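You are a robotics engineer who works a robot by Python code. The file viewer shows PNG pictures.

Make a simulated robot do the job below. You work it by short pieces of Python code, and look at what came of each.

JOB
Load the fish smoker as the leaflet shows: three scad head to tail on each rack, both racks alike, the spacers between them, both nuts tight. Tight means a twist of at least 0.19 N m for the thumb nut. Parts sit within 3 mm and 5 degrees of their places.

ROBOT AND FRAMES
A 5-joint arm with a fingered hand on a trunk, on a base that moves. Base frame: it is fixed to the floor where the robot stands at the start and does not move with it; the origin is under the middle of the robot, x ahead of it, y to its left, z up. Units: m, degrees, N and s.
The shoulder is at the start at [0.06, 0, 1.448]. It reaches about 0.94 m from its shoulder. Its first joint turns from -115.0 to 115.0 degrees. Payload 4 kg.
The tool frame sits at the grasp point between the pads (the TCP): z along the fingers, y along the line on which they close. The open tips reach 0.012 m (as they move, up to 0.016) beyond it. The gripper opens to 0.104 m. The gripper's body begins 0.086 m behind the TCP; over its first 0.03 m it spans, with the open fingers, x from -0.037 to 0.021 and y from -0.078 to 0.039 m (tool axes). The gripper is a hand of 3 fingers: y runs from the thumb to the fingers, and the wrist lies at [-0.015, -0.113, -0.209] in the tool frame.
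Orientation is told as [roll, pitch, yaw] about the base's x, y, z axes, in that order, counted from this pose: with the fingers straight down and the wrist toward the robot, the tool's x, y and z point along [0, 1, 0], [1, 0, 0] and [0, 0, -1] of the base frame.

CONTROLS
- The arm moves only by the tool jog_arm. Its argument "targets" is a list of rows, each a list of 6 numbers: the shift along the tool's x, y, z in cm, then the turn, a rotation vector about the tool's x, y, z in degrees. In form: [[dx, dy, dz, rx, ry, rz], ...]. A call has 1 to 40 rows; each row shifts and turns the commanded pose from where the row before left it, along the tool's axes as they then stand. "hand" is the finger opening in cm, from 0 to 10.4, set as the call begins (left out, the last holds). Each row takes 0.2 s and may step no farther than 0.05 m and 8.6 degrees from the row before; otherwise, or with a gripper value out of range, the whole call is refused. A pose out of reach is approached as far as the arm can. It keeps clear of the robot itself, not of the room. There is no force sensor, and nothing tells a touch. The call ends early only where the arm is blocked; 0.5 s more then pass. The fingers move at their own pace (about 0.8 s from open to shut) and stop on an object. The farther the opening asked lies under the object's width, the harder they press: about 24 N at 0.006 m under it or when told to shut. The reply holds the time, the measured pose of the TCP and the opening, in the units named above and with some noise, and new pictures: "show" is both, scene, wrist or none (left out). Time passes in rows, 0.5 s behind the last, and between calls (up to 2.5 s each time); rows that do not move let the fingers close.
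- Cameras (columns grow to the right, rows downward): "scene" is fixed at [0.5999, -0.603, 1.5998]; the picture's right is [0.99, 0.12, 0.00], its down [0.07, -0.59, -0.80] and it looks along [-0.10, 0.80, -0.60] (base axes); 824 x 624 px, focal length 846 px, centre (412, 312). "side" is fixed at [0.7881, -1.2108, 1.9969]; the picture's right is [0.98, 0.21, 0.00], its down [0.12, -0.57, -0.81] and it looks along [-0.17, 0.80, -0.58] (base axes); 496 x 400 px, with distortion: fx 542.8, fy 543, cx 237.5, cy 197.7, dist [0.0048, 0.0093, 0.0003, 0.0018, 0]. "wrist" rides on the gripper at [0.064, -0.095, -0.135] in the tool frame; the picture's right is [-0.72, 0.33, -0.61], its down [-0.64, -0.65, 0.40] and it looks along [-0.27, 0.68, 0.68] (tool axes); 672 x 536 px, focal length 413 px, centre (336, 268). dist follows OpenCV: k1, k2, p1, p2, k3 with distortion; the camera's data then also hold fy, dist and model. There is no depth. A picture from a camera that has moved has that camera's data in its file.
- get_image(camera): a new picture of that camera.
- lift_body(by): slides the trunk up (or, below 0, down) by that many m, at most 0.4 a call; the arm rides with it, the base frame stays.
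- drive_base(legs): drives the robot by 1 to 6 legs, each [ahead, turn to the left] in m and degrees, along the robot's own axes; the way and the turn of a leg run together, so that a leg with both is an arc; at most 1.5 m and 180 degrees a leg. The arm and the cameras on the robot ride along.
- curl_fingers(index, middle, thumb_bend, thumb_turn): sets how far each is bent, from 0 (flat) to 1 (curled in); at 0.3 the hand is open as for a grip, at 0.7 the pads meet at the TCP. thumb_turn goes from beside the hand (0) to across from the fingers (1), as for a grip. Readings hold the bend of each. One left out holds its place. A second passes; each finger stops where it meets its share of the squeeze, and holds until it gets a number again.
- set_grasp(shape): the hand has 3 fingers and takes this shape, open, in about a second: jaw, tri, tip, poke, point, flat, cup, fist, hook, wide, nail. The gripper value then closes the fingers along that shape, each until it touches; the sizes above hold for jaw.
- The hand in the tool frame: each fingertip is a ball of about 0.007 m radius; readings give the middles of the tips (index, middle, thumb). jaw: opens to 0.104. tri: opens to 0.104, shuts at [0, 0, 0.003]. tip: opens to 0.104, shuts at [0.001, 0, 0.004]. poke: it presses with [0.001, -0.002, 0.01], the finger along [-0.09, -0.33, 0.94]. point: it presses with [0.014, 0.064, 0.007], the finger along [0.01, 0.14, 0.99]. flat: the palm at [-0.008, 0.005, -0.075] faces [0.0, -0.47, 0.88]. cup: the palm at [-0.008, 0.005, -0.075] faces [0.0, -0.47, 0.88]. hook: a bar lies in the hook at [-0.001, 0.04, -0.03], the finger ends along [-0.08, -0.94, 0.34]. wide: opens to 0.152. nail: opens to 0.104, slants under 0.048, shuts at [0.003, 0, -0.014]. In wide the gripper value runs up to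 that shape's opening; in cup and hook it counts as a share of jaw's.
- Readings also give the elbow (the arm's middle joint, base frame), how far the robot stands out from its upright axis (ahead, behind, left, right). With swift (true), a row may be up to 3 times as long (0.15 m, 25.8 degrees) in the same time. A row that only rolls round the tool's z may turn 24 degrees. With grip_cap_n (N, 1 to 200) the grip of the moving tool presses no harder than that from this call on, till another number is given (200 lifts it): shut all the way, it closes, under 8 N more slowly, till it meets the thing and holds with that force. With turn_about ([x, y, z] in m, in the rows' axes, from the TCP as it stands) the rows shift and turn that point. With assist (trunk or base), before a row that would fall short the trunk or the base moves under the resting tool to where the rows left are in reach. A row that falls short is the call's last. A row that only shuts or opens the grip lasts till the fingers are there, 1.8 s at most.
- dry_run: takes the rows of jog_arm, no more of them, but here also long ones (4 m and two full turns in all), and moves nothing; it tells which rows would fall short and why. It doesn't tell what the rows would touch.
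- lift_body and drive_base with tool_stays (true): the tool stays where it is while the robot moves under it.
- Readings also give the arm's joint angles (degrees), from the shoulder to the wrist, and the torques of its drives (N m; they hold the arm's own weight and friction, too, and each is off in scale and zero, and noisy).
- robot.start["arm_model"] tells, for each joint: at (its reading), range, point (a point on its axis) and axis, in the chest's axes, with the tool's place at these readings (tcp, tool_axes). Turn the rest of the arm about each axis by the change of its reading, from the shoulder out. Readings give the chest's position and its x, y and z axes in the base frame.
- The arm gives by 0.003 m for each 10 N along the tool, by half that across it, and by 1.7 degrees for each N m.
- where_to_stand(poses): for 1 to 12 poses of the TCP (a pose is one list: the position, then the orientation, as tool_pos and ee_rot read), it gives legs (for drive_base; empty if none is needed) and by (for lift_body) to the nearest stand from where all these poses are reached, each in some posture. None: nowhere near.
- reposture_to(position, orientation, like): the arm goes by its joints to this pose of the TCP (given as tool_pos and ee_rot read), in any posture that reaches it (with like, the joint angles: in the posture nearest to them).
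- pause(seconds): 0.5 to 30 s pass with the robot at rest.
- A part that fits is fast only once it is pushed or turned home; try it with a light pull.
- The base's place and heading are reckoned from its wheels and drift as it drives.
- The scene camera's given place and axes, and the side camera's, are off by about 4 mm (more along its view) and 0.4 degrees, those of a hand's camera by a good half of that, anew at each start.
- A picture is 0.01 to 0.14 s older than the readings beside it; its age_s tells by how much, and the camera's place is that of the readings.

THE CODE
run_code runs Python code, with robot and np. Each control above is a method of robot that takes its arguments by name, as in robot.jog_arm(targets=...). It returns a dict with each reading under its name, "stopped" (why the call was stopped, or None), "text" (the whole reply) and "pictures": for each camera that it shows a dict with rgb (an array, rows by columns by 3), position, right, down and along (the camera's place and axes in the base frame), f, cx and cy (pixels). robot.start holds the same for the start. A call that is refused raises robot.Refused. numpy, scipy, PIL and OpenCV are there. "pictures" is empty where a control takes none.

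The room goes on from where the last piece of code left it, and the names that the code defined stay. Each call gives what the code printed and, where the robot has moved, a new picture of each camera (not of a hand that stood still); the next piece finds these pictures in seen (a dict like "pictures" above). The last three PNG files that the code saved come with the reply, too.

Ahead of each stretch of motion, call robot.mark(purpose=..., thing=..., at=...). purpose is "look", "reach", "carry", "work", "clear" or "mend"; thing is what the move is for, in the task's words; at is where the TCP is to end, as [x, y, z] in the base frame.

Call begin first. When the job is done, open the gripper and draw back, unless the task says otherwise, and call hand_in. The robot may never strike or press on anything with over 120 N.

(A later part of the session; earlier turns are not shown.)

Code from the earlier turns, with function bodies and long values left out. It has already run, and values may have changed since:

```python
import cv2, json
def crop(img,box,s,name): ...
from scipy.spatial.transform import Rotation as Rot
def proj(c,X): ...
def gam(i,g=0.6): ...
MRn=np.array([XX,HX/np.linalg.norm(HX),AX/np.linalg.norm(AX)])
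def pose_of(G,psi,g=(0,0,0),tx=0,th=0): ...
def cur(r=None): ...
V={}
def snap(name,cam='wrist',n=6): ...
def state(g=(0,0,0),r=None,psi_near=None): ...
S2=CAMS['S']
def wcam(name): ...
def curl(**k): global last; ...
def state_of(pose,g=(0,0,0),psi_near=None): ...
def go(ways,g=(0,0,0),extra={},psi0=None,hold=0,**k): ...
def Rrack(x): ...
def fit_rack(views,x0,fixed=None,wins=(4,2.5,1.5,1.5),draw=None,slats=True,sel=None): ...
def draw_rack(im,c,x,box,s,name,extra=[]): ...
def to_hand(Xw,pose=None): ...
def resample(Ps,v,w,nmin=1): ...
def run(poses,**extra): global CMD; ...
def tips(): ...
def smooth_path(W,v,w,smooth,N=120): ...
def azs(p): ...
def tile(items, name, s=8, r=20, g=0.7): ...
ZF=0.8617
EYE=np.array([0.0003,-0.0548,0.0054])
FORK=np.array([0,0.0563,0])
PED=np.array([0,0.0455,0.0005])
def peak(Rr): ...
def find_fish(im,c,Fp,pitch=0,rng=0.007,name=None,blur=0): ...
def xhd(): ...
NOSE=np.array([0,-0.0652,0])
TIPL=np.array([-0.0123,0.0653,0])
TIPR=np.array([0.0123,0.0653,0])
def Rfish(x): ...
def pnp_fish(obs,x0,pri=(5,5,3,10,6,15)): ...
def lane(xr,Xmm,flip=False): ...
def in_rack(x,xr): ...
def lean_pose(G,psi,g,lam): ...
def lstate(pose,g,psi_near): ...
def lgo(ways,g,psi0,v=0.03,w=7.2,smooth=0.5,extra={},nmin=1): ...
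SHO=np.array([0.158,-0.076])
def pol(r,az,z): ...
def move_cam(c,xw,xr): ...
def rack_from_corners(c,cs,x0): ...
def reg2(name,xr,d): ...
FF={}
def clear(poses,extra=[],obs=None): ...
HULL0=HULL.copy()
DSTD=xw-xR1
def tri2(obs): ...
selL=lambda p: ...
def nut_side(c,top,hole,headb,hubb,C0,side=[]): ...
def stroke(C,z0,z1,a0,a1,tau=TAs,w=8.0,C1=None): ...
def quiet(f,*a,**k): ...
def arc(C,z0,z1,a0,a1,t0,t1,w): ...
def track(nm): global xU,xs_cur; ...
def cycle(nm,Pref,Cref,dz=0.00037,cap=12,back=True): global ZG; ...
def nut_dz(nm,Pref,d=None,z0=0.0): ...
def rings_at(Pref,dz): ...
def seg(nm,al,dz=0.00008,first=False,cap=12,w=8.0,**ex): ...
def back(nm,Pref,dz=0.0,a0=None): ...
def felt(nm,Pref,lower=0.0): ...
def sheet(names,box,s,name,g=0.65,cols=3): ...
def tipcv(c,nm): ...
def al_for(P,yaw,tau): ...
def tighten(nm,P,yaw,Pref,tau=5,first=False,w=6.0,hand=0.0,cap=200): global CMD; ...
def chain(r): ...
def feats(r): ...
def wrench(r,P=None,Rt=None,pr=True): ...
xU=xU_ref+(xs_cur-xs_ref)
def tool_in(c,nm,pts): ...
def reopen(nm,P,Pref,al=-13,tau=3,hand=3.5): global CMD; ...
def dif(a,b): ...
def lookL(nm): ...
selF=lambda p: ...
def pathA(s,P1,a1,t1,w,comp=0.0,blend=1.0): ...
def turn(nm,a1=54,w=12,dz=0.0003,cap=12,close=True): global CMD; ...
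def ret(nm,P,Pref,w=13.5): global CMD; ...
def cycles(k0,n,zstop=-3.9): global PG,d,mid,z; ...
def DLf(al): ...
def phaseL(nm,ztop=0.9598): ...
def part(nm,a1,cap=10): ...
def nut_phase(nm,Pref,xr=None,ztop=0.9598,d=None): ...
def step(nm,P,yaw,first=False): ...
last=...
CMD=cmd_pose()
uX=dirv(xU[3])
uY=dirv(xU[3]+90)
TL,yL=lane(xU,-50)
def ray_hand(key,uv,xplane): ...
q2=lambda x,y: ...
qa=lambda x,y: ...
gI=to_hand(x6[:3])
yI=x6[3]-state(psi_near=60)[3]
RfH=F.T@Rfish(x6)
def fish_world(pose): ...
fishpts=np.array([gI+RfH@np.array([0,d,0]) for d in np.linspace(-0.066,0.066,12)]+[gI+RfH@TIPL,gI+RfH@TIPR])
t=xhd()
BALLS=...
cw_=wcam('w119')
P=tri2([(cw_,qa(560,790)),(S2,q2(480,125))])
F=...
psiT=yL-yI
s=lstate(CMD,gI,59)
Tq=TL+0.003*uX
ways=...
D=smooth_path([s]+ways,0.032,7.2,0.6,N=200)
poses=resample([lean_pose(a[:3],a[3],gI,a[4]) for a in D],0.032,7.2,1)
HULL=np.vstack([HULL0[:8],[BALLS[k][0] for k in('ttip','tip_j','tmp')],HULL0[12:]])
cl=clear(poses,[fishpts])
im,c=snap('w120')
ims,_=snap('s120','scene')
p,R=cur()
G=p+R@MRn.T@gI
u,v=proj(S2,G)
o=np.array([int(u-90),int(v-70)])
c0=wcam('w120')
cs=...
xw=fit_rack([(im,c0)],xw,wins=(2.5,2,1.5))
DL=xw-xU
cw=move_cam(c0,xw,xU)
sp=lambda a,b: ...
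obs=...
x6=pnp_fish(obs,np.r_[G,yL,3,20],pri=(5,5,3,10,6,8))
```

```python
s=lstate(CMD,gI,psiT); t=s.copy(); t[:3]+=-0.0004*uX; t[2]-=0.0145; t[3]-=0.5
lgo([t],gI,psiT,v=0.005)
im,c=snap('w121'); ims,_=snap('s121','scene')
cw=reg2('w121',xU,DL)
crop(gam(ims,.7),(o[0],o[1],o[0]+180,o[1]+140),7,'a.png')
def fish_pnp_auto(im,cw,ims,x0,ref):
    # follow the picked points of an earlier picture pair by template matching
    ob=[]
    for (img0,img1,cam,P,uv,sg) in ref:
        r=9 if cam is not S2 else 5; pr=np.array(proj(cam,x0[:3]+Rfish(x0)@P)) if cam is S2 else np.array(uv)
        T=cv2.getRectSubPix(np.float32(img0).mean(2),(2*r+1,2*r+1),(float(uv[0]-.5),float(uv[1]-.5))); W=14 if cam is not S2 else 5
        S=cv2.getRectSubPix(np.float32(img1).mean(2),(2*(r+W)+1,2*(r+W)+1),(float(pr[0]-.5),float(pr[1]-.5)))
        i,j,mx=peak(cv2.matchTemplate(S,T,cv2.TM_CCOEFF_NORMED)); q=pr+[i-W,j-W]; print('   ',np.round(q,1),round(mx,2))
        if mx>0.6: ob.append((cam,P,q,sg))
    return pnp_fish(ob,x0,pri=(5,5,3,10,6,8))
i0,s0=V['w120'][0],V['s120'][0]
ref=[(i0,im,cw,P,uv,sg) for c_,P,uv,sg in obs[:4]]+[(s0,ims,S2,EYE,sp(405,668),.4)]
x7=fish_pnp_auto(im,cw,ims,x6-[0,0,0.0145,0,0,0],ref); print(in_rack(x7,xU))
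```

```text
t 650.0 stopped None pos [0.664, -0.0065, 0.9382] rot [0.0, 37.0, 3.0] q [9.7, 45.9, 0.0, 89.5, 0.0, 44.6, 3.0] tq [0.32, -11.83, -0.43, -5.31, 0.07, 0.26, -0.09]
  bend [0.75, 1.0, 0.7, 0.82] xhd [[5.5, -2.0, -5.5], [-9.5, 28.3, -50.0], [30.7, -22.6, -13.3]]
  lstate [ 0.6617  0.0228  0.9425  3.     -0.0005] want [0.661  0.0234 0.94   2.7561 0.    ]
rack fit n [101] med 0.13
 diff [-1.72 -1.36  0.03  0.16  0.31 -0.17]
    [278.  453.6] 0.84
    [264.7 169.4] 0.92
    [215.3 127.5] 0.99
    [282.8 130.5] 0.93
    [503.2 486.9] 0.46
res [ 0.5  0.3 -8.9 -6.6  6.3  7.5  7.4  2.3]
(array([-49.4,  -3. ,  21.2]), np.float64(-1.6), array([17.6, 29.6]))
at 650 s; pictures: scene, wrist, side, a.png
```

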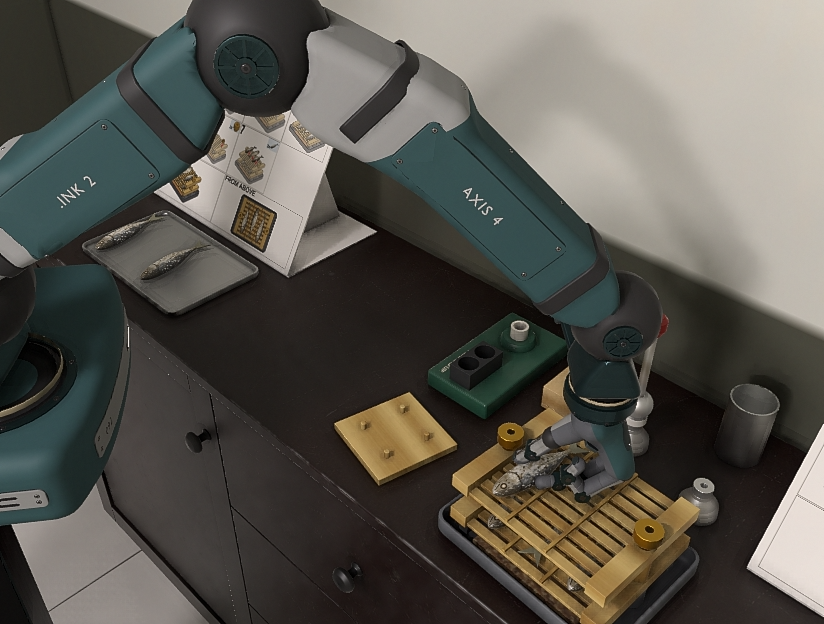

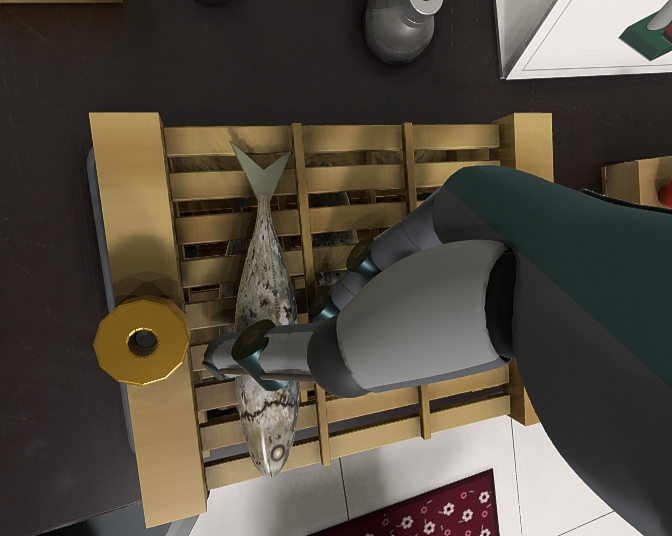

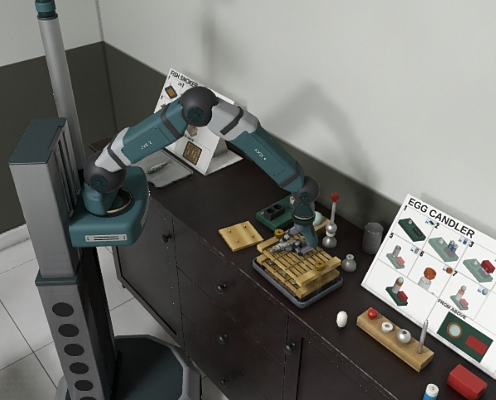

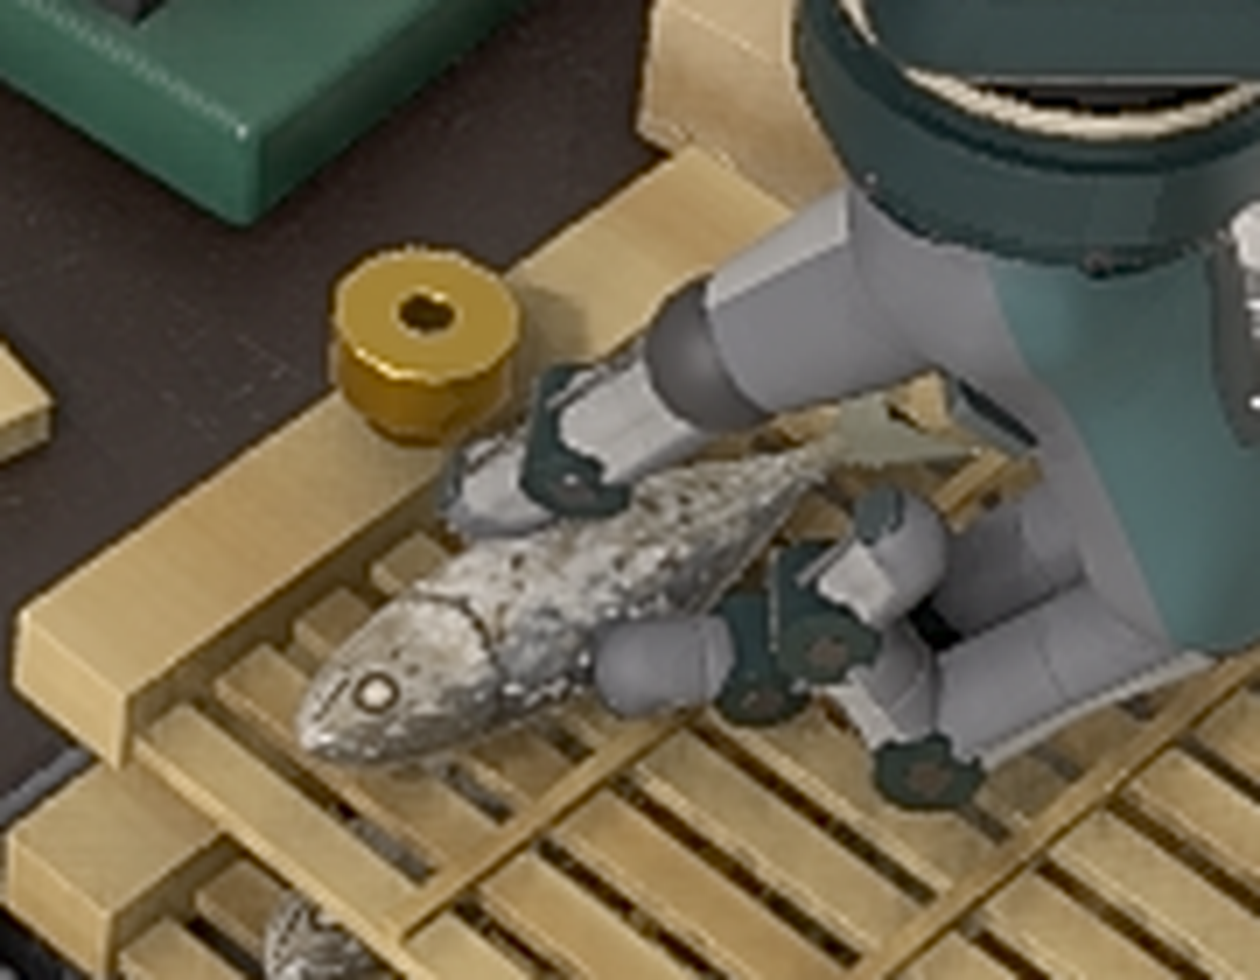

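```python
obs=[(cw,EYE,np.array([278,453.6]),.6),(cw,FORK,np.array([264.7,169.4]),.6),(cw,TIPL,np.array([230.5,140]),1),(cw,TIPR,np.array([290.5,149]),1),(cw,NOSE,np.array([272.5,476.5]),1),(S2,EYE,sp(376,692),.4),(S2,TIPR,sp(990,450),1.2),(S2,PED,sp(835,450),1.2)]
x7=pnp_fish(obs,np.r_[x6[:3]-[0,0,0.011],yL-3,-3,12],pri=(5,5,4,10,8,10)); print(x7.round(4),in_rack(x7,xU))
tile([(im,proj(cw,x7[:3]+Rfish(x7)@q)) for q in (EYE,FORK,TIPL,TIPR,NOSE)]+[(ims,proj(S2,x7[:3]+Rfish(x7)@q)) for q in (EYE,NOSE,TIPR)],'a.png',s=8,r=20)
print(track('121t'))
```

```text
res [ 0.5 -0.9 -1.6 -0.3  1.7  1.9  1.2  0.8 -0.7  0.2  0.2 -0.6 -0.8 -1.3  0.8 -2.4]
[ 0.6619  0.0215  0.9407 44.3811 -3.1126 14.3824] (array([-45.5,  -0.8,   3.2]), np.float64(-4.6), array([-3.1, 14.4]))
[-2.25 -9.69 -4.7 ]
at 650 s; pictures: a.png
```

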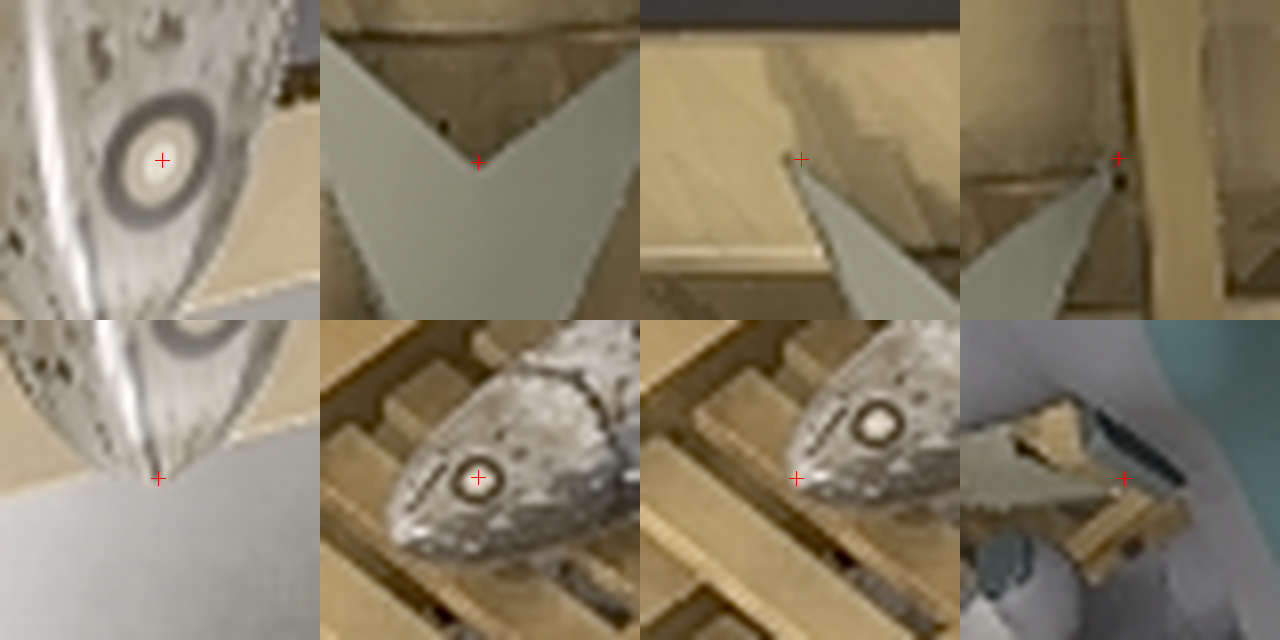

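```python
g7=to_hand(x7[:3]-DL[:3]*0); s=lstate(CMD,gI,psiT); t=s.copy(); t[:3]+=-0.0020*uX+0.0008*uY; t[2]+=0.0013; t[3]+=4.3
lgo([t],gI,psiT,v=0.003,w=2.5)
im,c=snap('w122'); ims,_=snap('s122','scene')
cw=reg2('w122',xU,DL)
ref=[(V['w121'][0],im,cw,P,uv,sg) for c_,P,uv,sg in obs[:4]]+[(V['s121'][0],ims,S2,EYE,sp(376,692),.4)]
x8=fish_pnp_auto(im,cw,ims,x7+np.r_[-0.002*uX,4,0,0],ref); print(in_rack(x8,xU))
tile([(im,proj(cw,x8[:3]+Rfish(x8)@q)) for q in (EYE,FORK,TIPL,TIPR,NOSE)]+[(ims,proj(S2,x8[:3]+Rfish(x8)@q)) for q in (EYE,NOSE,TIPR)],'a.png',s=8,r=20)
```

```text
t 650.9 stopped None pos [0.6646, -0.0032, 0.9369] rot [-0.1, 36.9, 6.9] q [9.2, 45.9, 0.0, 89.4, 0.0, 44.6, -0.4] tq [-0.09, -13.68, -0.75, -6.2, 0.02, 0.07, -0.06]
  bend [0.75, 1.0, 0.7, 0.82] xhd [[5.5, -2.0, -5.5], [-9.5, 28.3, -50.0], [30.0, -21.9, -12.1]]
  lstate [ 0.6603  0.0258  0.9411  6.9602 -0.1011] want [ 0.66    0.0253  0.9413  7.0561 -0.    ]
rack fit n [99] med 0.16
 diff [ 0.64 -2.55  0.27  0.29  0.38 -0.65]
    [274.8 450.3] 0.93
    [271.3 167.3] 0.97
    [243.4 136.9] 0.78
    [278.5 149.6] 0.34
    [503.2 488.7] 0.92
res [ 0.1 -0.2  0.3 -0.1 -0.3  0.3 -0.3 -0.2]
(array([-48.1,  -0.5,   2.9]), np.float64(-2.9), array([ 1. , 24.2]))
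at 651 s; pictures: scene, wrist, side, a.png
```

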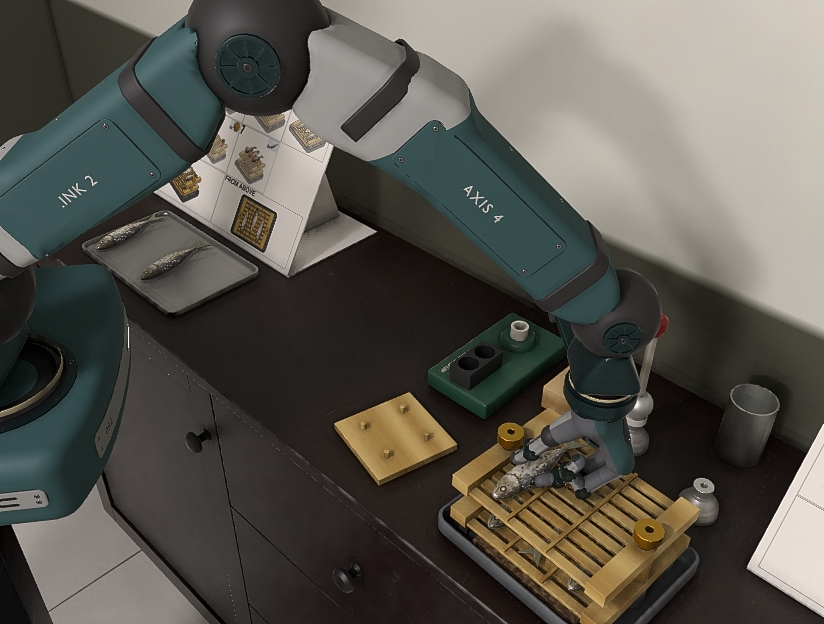

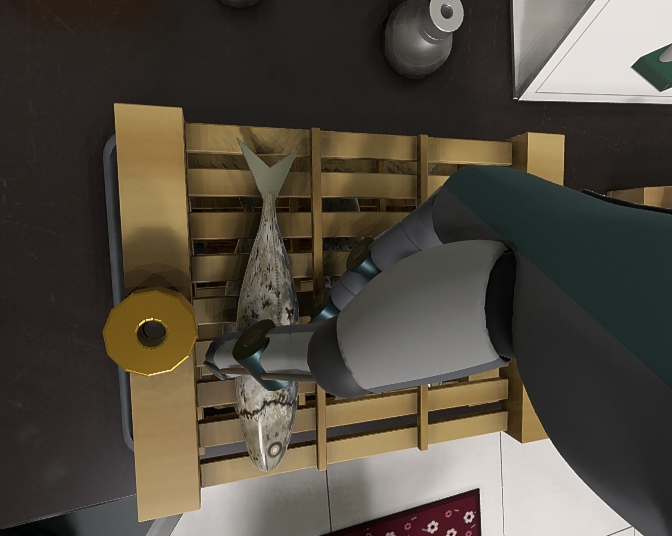

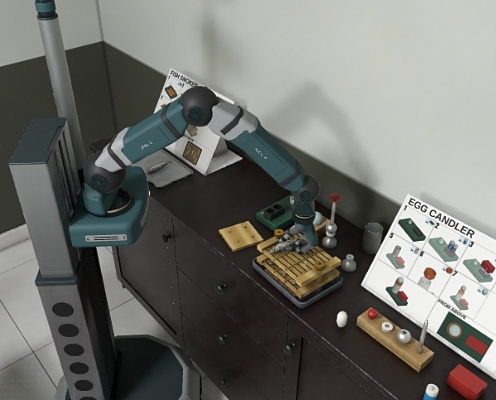

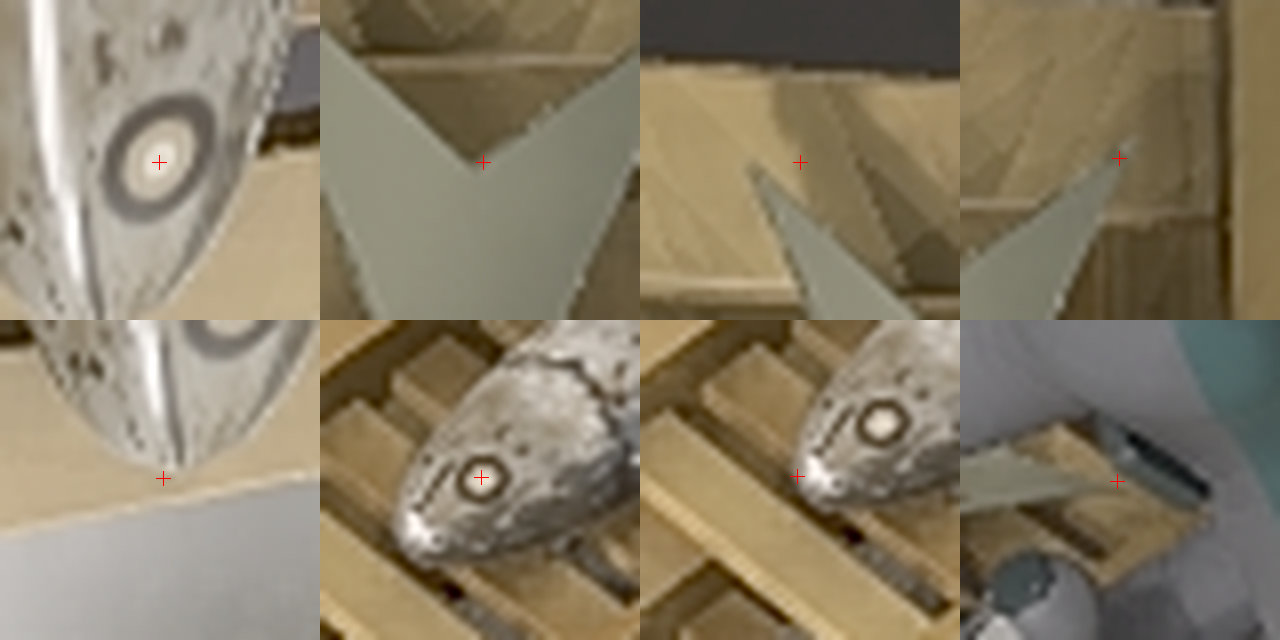

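```python
obs=[(cw,EYE,np.array([274.7,450.2]),.6),(cw,FORK,np.array([270.6,167.6]),.6),(cw,TIPL,np.array([237.2,138]),1),(cw,TIPR,np.array([297,149]),1),(cw,NOSE,np.array([266.5,471.5]),1),(S2,EYE,np.array([503.2,488.7]),.4),(S2,TIPR,proj(S2,x8[:3]+Rfish(x8)@TIPR)+np.array([0.5,1]),1.5)]
x8=pnp_fish(obs,np.r_[x8[:4],-2,14],pri=(5,5,4,10,8,10)); print(x8.round(4),in_rack(x8,xU))
print(track('122t'))
```

```text
res [-0.  -0.5 -1.7 -0.   1.9  0.8  0.9 -0.6  0.3  0.5 -0.2 -0.2 -0.3 -0.8]
[ 0.6601  0.0234  0.9396 46.5964  0.586  16.8072] (array([-48.1,  -0.5,   2.1]), np.float64(-2.3), array([ 0.6, 16.8]))
[-2.25 -9.64 -4.67]
at 651 s; pictures: none, as the robot has not moved
```

```python
s=lstate(CMD,gI,psiT); t=s.copy(); t[:3]+=0.0006*uX+0.0003*uY; t[3]+=2.6
lgo([t],gI,psiT,v=0.003,w=2.7)
robot.mark(purpose='clear',thing='scad 4',at=[0.664,-0.003,1.0])
curl(thumb_bend=0.53,thumb_turn=0.78)
im,c=snap('w123'); ims,_=snap('s123','scene',8)
cw=reg2('w123',xU,DL)
TL,yL=lane(xU,-50)
Fz=find_fish(im,cw,(TL,yL),rng=0.006,name='b.png'); print(in_rack(np.r_[Fz[0],Fz[1],0,0],xU)[:2])
crop(gam(ims,.7),(o[0],o[1],o[0]+180,o[1]+140),7,'a.png')
```

```text
t 651.7 stopped None pos [0.6659, -0.0032, 0.9389] rot [0.1, 36.9, 9.7] q [9.1, 46.3, 0.0, 88.7, 0.0, 45.0, -3.1] tq [1.0, -13.5, -0.44, -6.45, 0.07, -0.03, -0.1]
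  bend [0.75, 1.0, 0.7, 0.82] xhd [[5.5, -2.0, -5.5], [-9.5, 28.3, -50.0], [30.0, -21.9, -12.1]]
  lstate [ 0.6603  0.0256  0.9432  9.6398 -0.0961] want [0.6607 0.0252 0.9413 9.6561 0.    ]
curl {'thumb_bend': 0.53, 'thumb_turn': 0.78} 
 652.9 [0.75, 1.0, 0.53, 0.81] [[5.0, -2.5, -5.0], [-9.5, 28.3, -50.0], [31.4, -30.1, -21.3]] 0.0254 None
rack fit n [101] med 0.16
 diff [ 0.43 -2.15 -0.38  0.18 -0.15 -0.01]
fish [0.6583 0.0248 0.9375] 48.27 scores 0.38 0.92 len 106.3 of 105.9
(array([-50.3,  -0.6,   0. ]), np.float64(-0.7))
at 653 s; pictures: scene, wrist, side, b.png, a.png
```

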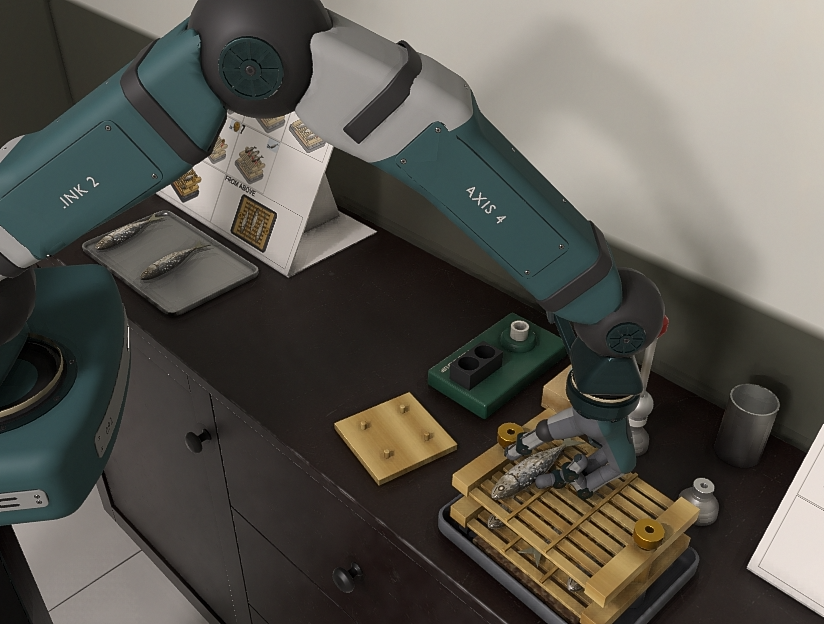

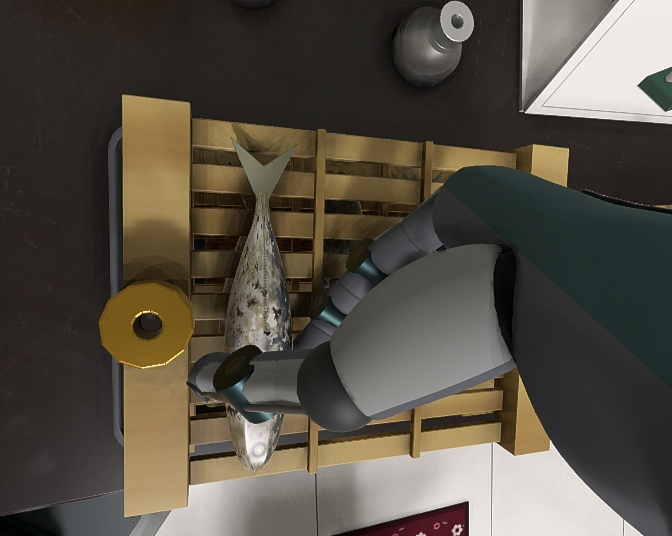

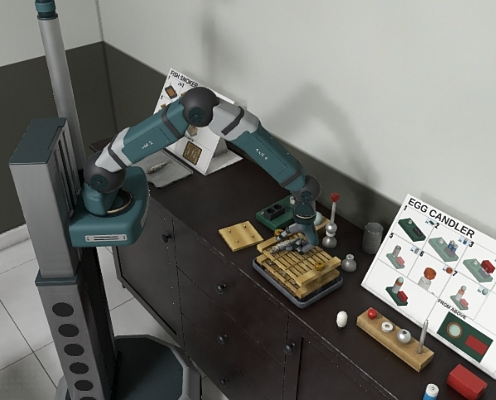

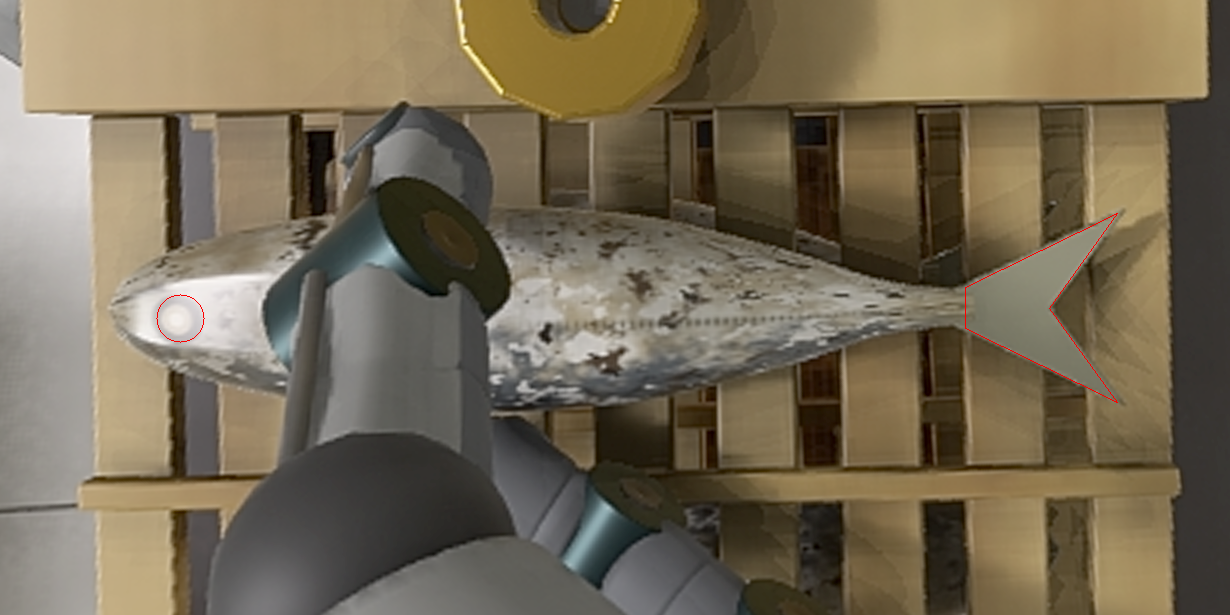

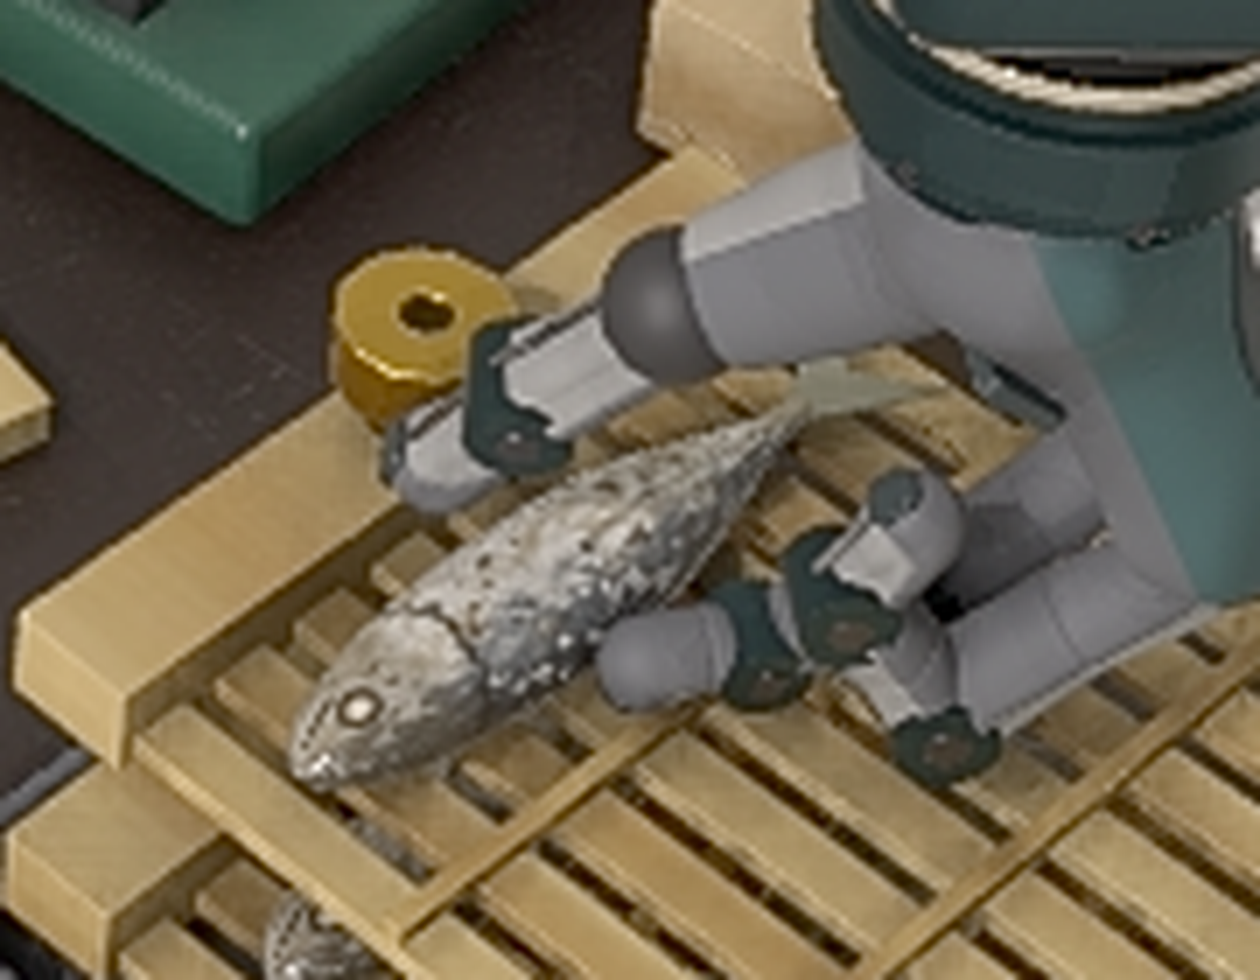

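```python
F3=find_fish(ims,S2,FF[3],blur=2.5,rng=0.004); F3b=find_fish(V['w119'][0],wcam('w119'),F3,rng=0.005)
HULL=HULL0.copy()
gRev=np.array([0.0253,-0.022,-0.0037]); psi3=F3[1]+180-4
s=lstate(CMD,(0,0,0),10); P3=pose_of(F3[0],psi3,gRev)[0]; print(s.round(4),P3.round(4),psi3,azs(P3),np.linalg.norm(P3[:2]-SHO))
Ph=P3+np.array([0.005,0.003,0])   # as read when the hand is turned round (known offset)
up=[lean_pose(s[:3]+0.0015*uX*k+[0,0,dz],s[3],(0,0,0),0) for k,dz in((0.7,0.006),(1.5,0.018))]
a0=[*(s[:3]+0.0022*uX+[0,0,0.018]),s[3],0]
ways=[[*(s[:3]+[-0.002,0,0.055]),s[3]+5,0],pol(0.495,25,1.005)+[55,0],pol(0.475,50,1.0)+[110,0],pol(0.475,75,0.98)+[170,0],pol(0.51,94,0.945)+[psi3-15,0],[P3[0],P3[1],P3[2]+0.035,psi3,0]]
D=smooth_path([a0]+ways,0.035,12,0.5,N=200); poses=up+resample([lean_pose(a[:3],a[3],(0,0,0),a[4]) for a in D],0.035,12,1)
cl=clear(poses[2:]); print(len(poses),cl)
assert cl['leaf'][0]>15 and cl['rod'][0]>20
robot.mark(purpose='reach',thing='scad 5 for the right lane of the upper rack',at=[float(v) for v in P3])
run(poses,swift=True,grip_cap_n=200)
curl(thumb_bend=0.70,thumb_turn=0.64)
im,c=snap('w124'); c=wcam('w124'); ims,_=snap('s124','scene',8)
Fz=find_fish(ims,S2,lane(xU,-50),blur=2,rng=0.004); print(in_rack(np.r_[Fz[0],Fz[1],0,0],xU)[:2])
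F3w=find_fish(im,c,F3,rng=0.010,name='b.png'); print((to_hand(F3w[0])*1000).round(1),F3w[1]+180-state(psi_near=psi3)[3],((F3w[0]-F3[0])*1000).round(1))
```

```text
fish [0.0931 0.4642 0.8617] 59.67 scores 0.7 0.8 len 105.3 of 105.9
fish [0.0941 0.4617 0.8617] 58.15 scores 0.72 0.04 len 99.9 of 105.9
[ 0.6663 -0.0036  0.9371  9.6561 -0.    ] [0.0598 0.4603 0.858 ] 235.6660477789625 100.66012800249976 0.5452155045103114
28 {'leaf': (np.float64(121.1), 16), 'rod': (np.float64(73.4), 4), 'posts': (np.float64(21.6), 0)}
t 659.0 stopped None pos [0.0585, 0.4599, 0.8931] rot [0.2, 36.9, -124.3] q [-88.7, 49.4, 0.0, 91.9, 0.0, 38.9, -131.1] tq [0.99, -14.77, -0.78, -6.22, 0.04, 0.02, -0.06]
  bend [0.75, 1.0, 0.55, 0.82] xhd [[5.0, -2.5, -5.0], [-9.5, 28.3, -50.0], [30.1, -26.4, -20.0]]
curl {'thumb_bend': 0.7, 'thumb_turn': 0.64} 
 660.0 [0.75, 1.0, 0.71, 0.71] [[5.0, -2.5, -5.0], [-9.5, 28.3, -50.0], [44.2, -6.7, -8.6]] 0.0236 None
fish [0.6583 0.0245 0.9375] 48.1 scores 0.71 0.9 len 105.6 of 105.9
(array([-50.2,  -0.9,   0. ]), np.float64(-0.9))
fish [0.0877 0.4629 0.8617] 60.38 scores 0.76 0.85 len 106.0 of 105.9
[ 21.7 -20.1  32.4] 4.838324888878731 [-5.4 -1.3  0. ]
at 660 s; pictures: scene, wrist, side, b.png
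```

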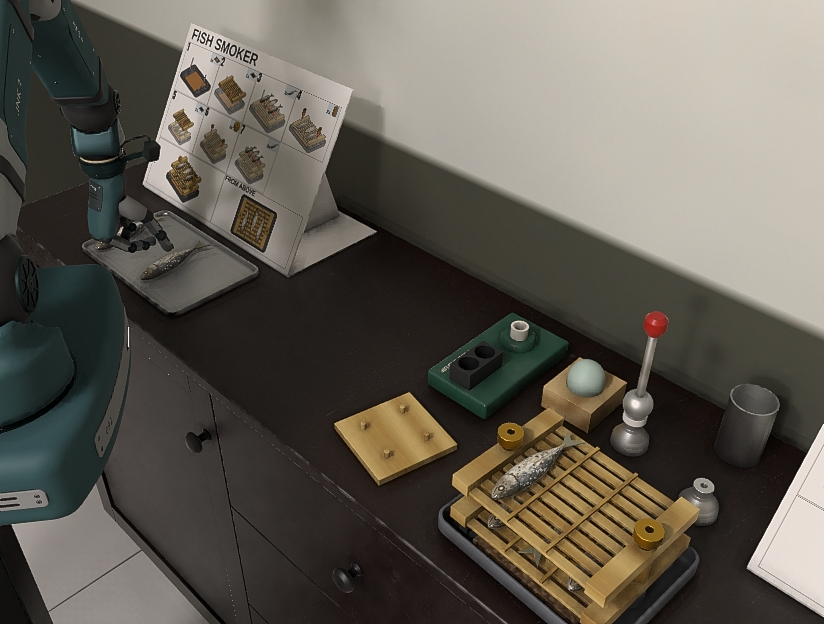

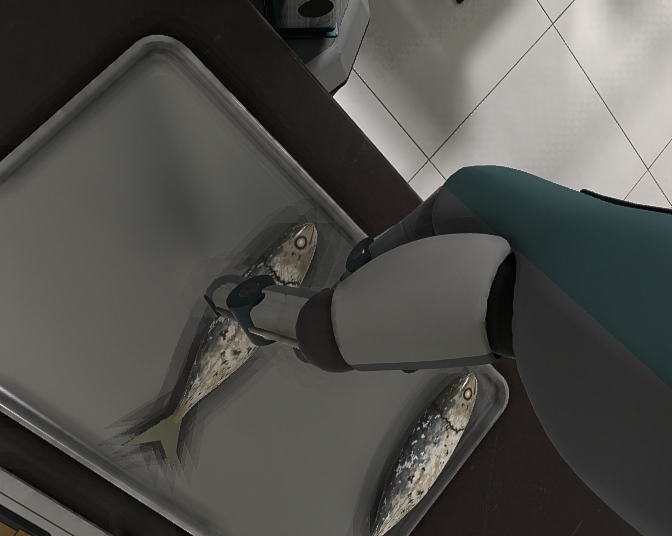

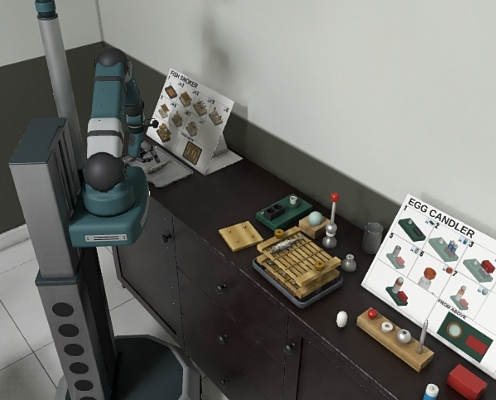

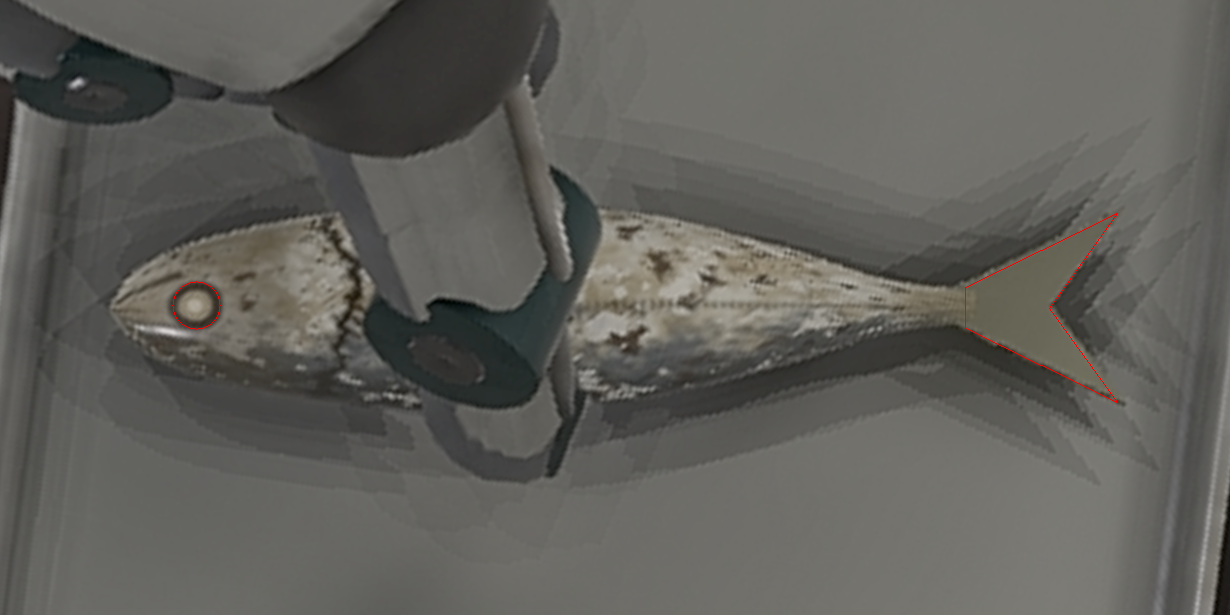

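```python
gRev=np.array([0.0255,-0.0225,-0.0035])
s=state_of(CMD,gRev,psi3); m=state(gRev,psi_near=psi3); t=s[:4].copy(); t[:2]+=F3w[0][:2]-m[:2]; t[2]=ZF; t[3]+=0.8
go([[t[0],t[1],ZF+0.02,t[3]],t],g=gRev,v=0.010,extra=dict(grip_cap_n=10))
im,c=snap('w125'); c=wcam('w125'); Fq=find_fish(im,c,F3w,rng=0.005,name='a.png'); e=to_hand(Fq[0])-gRev; print('in hand',(to_hand(Fq[0])*1000).round(1),'moved',((Fq[0]-F3w[0])*1000).round(1))
if np.abs(e[:2]).max()<0.004:
    curl(thumb_bend=0.72,thumb_turn=0.77); print(last['tool_pos'])
    im,c=snap('w126'); c=wcam('w126'); snap('s126','scene'); crop(gam(V['s126'][0]),(100,200,220,300),9,'b.png')
```

```text
t 661.3 stopped None pos [0.0551, 0.4614, 0.8595] rot [0.2, 36.8, -123.3] q [-89.0, 53.8, 0.0, 90.3, 0.0, 36.1, -131.7] tq [0.0, -15.22, -0.57, -5.85, 0.04, 0.09, -0.03]
  bend [0.75, 1.0, 0.73, 0.72] xhd [[5.0, -2.5, -5.0], [-9.5, 28.3, -50.0], [44.9, -4.0, -9.9]]
  state [  0.0888   0.4662   0.863  236.5799  -0.2004   0.1601] want [  0.089    0.4645   0.8617 236.466    0.       0.    ]
fish [0.0847 0.4652 0.8617] 61.49 scores 0.73 0.87 len 105.0 of 105.9
in hand [ 22.6 -19.4  -2.2] moved [-3.   2.3  0. ]
curl {'thumb_bend': 0.72, 'thumb_turn': 0.77} 
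 662.7 [0.75, 1.0, 0.69, 0.78] [[5.8, -2.1, -5.5], [-9.5, 28.3, -50.0], [37.3, -17.1, -12.4]] 0.0212 None
[0.0539, 0.4588, 0.8593]
at 663 s; pictures: scene, wrist, side, a.png, b.png
```

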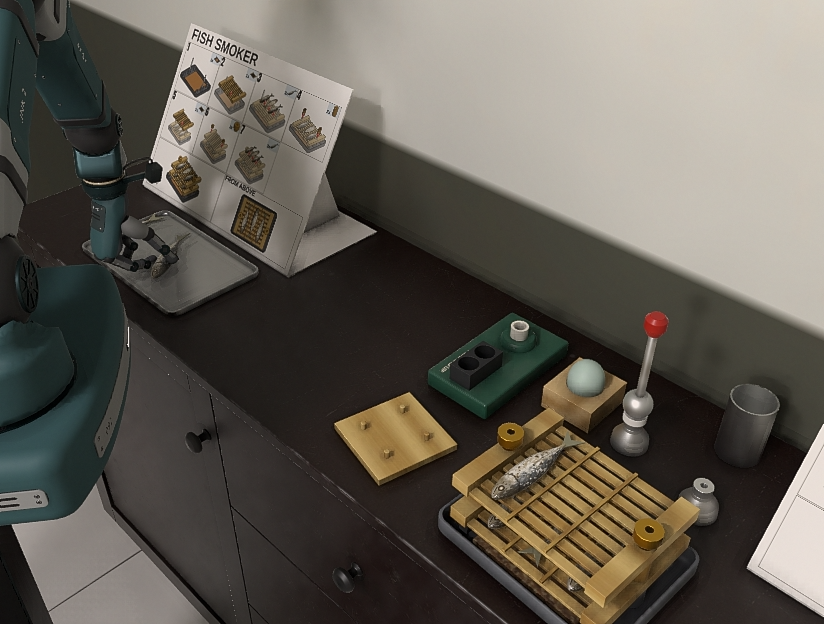

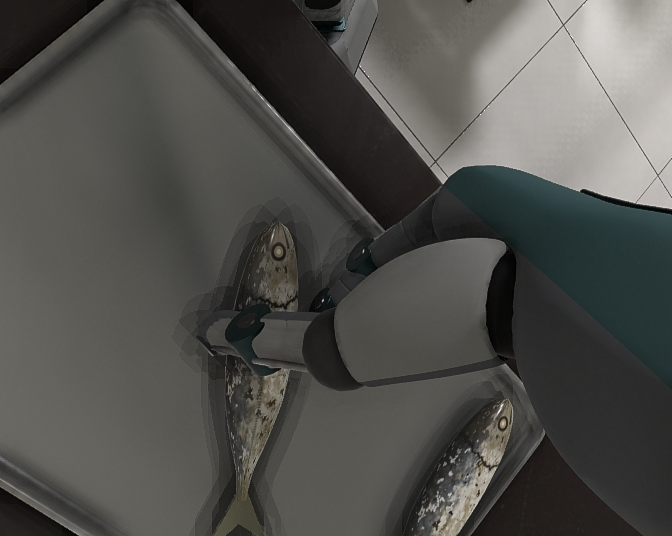

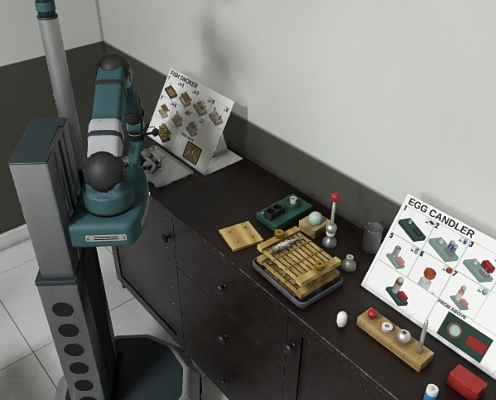

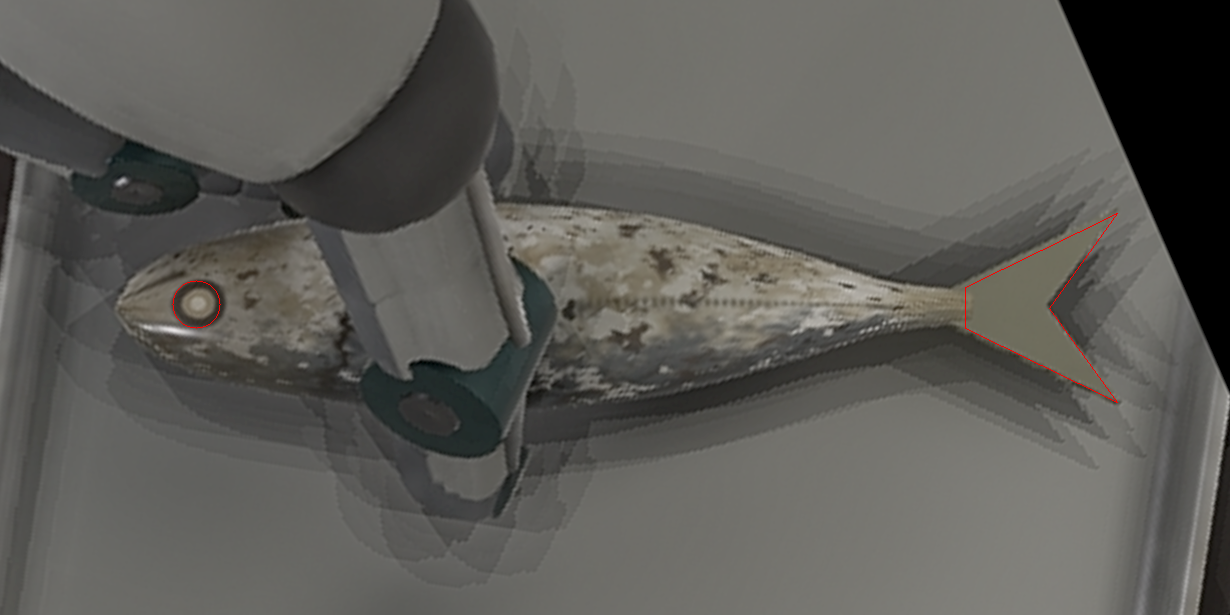

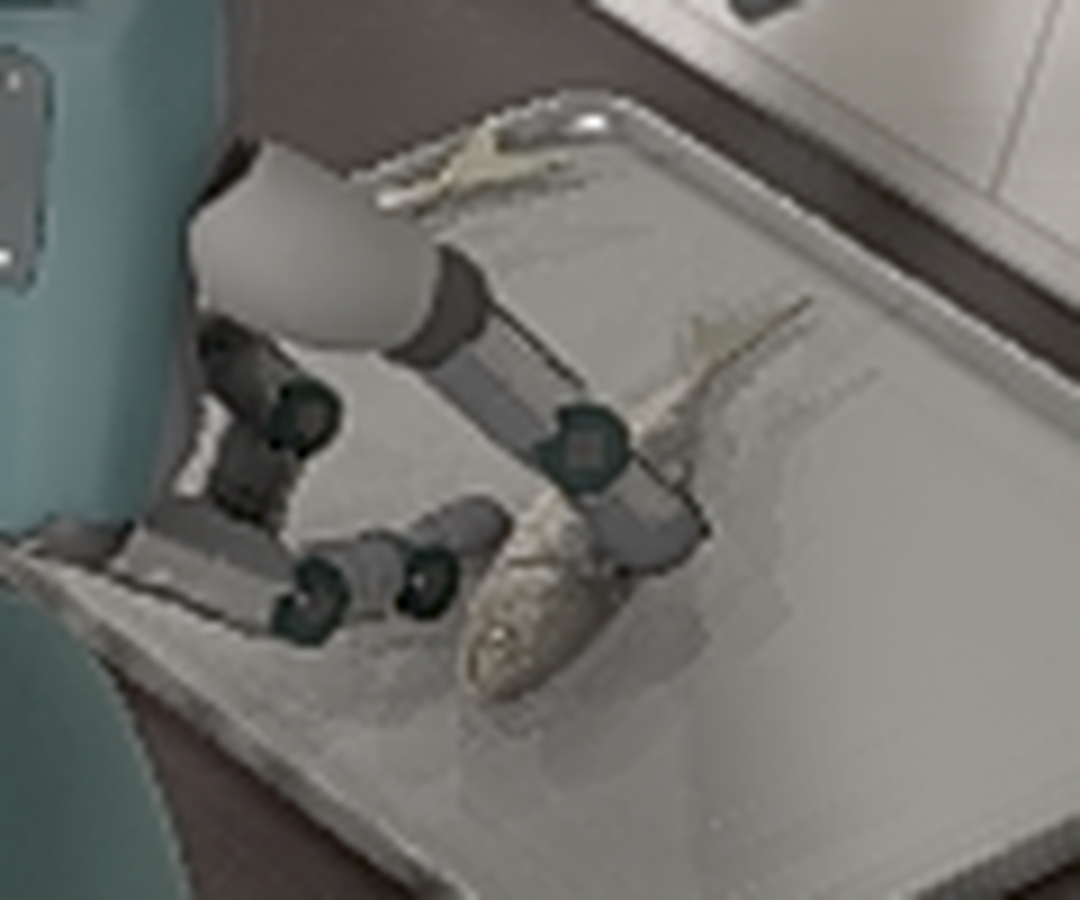

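```python
TR,yR=lane(xU,50)
robot.mark(purpose='carry',thing='scad 5 to the right lane of the upper rack',at=[float(v) for v in TR+0.02*(-uX)-0.015*uY])
g0=np.array([0.022,-0.022,-0.004]); s=state_of(CMD,g0,psi3)
go([[s[0],s[1],s[2]+0.008,s[3]],[s[0]+0.002,s[1]-0.001,s[2]+0.023,s[3]-3]],g=g0,v=0.007)
im,c=snap('w127'); c=wcam('w127'); snap('s127','scene',8)
crop(gam(V['s127'][0]),(100,200,220,300),9,'b.png'); crop(gam(im,.7),(170,196,370,536),3.2,'a.png')
```

```text
t 663.7 stopped None pos [0.057, 0.4601, 0.8819] rot [-0.2, 37.1, -126.5] q [-88.9, 51.0, 0.0, 91.2, 0.0, 37.6, -129.0] tq [0.11, -14.51, -0.81, -6.64, 0.11, 0.2, -0.06]
  bend [0.75, 1.0, 0.7, 0.8] xhd [[5.8, -2.1, -5.5], [-9.5, 28.3, -50.0], [32.0, -15.3, -9.1]]
  state [  0.0878   0.4648   0.8859 233.6205   0.0996  -0.1595] want [  0.0878   0.4651   0.8852 233.466    0.       0.    ]
at 664 s; pictures: scene, wrist, side, b.png, a.png
```

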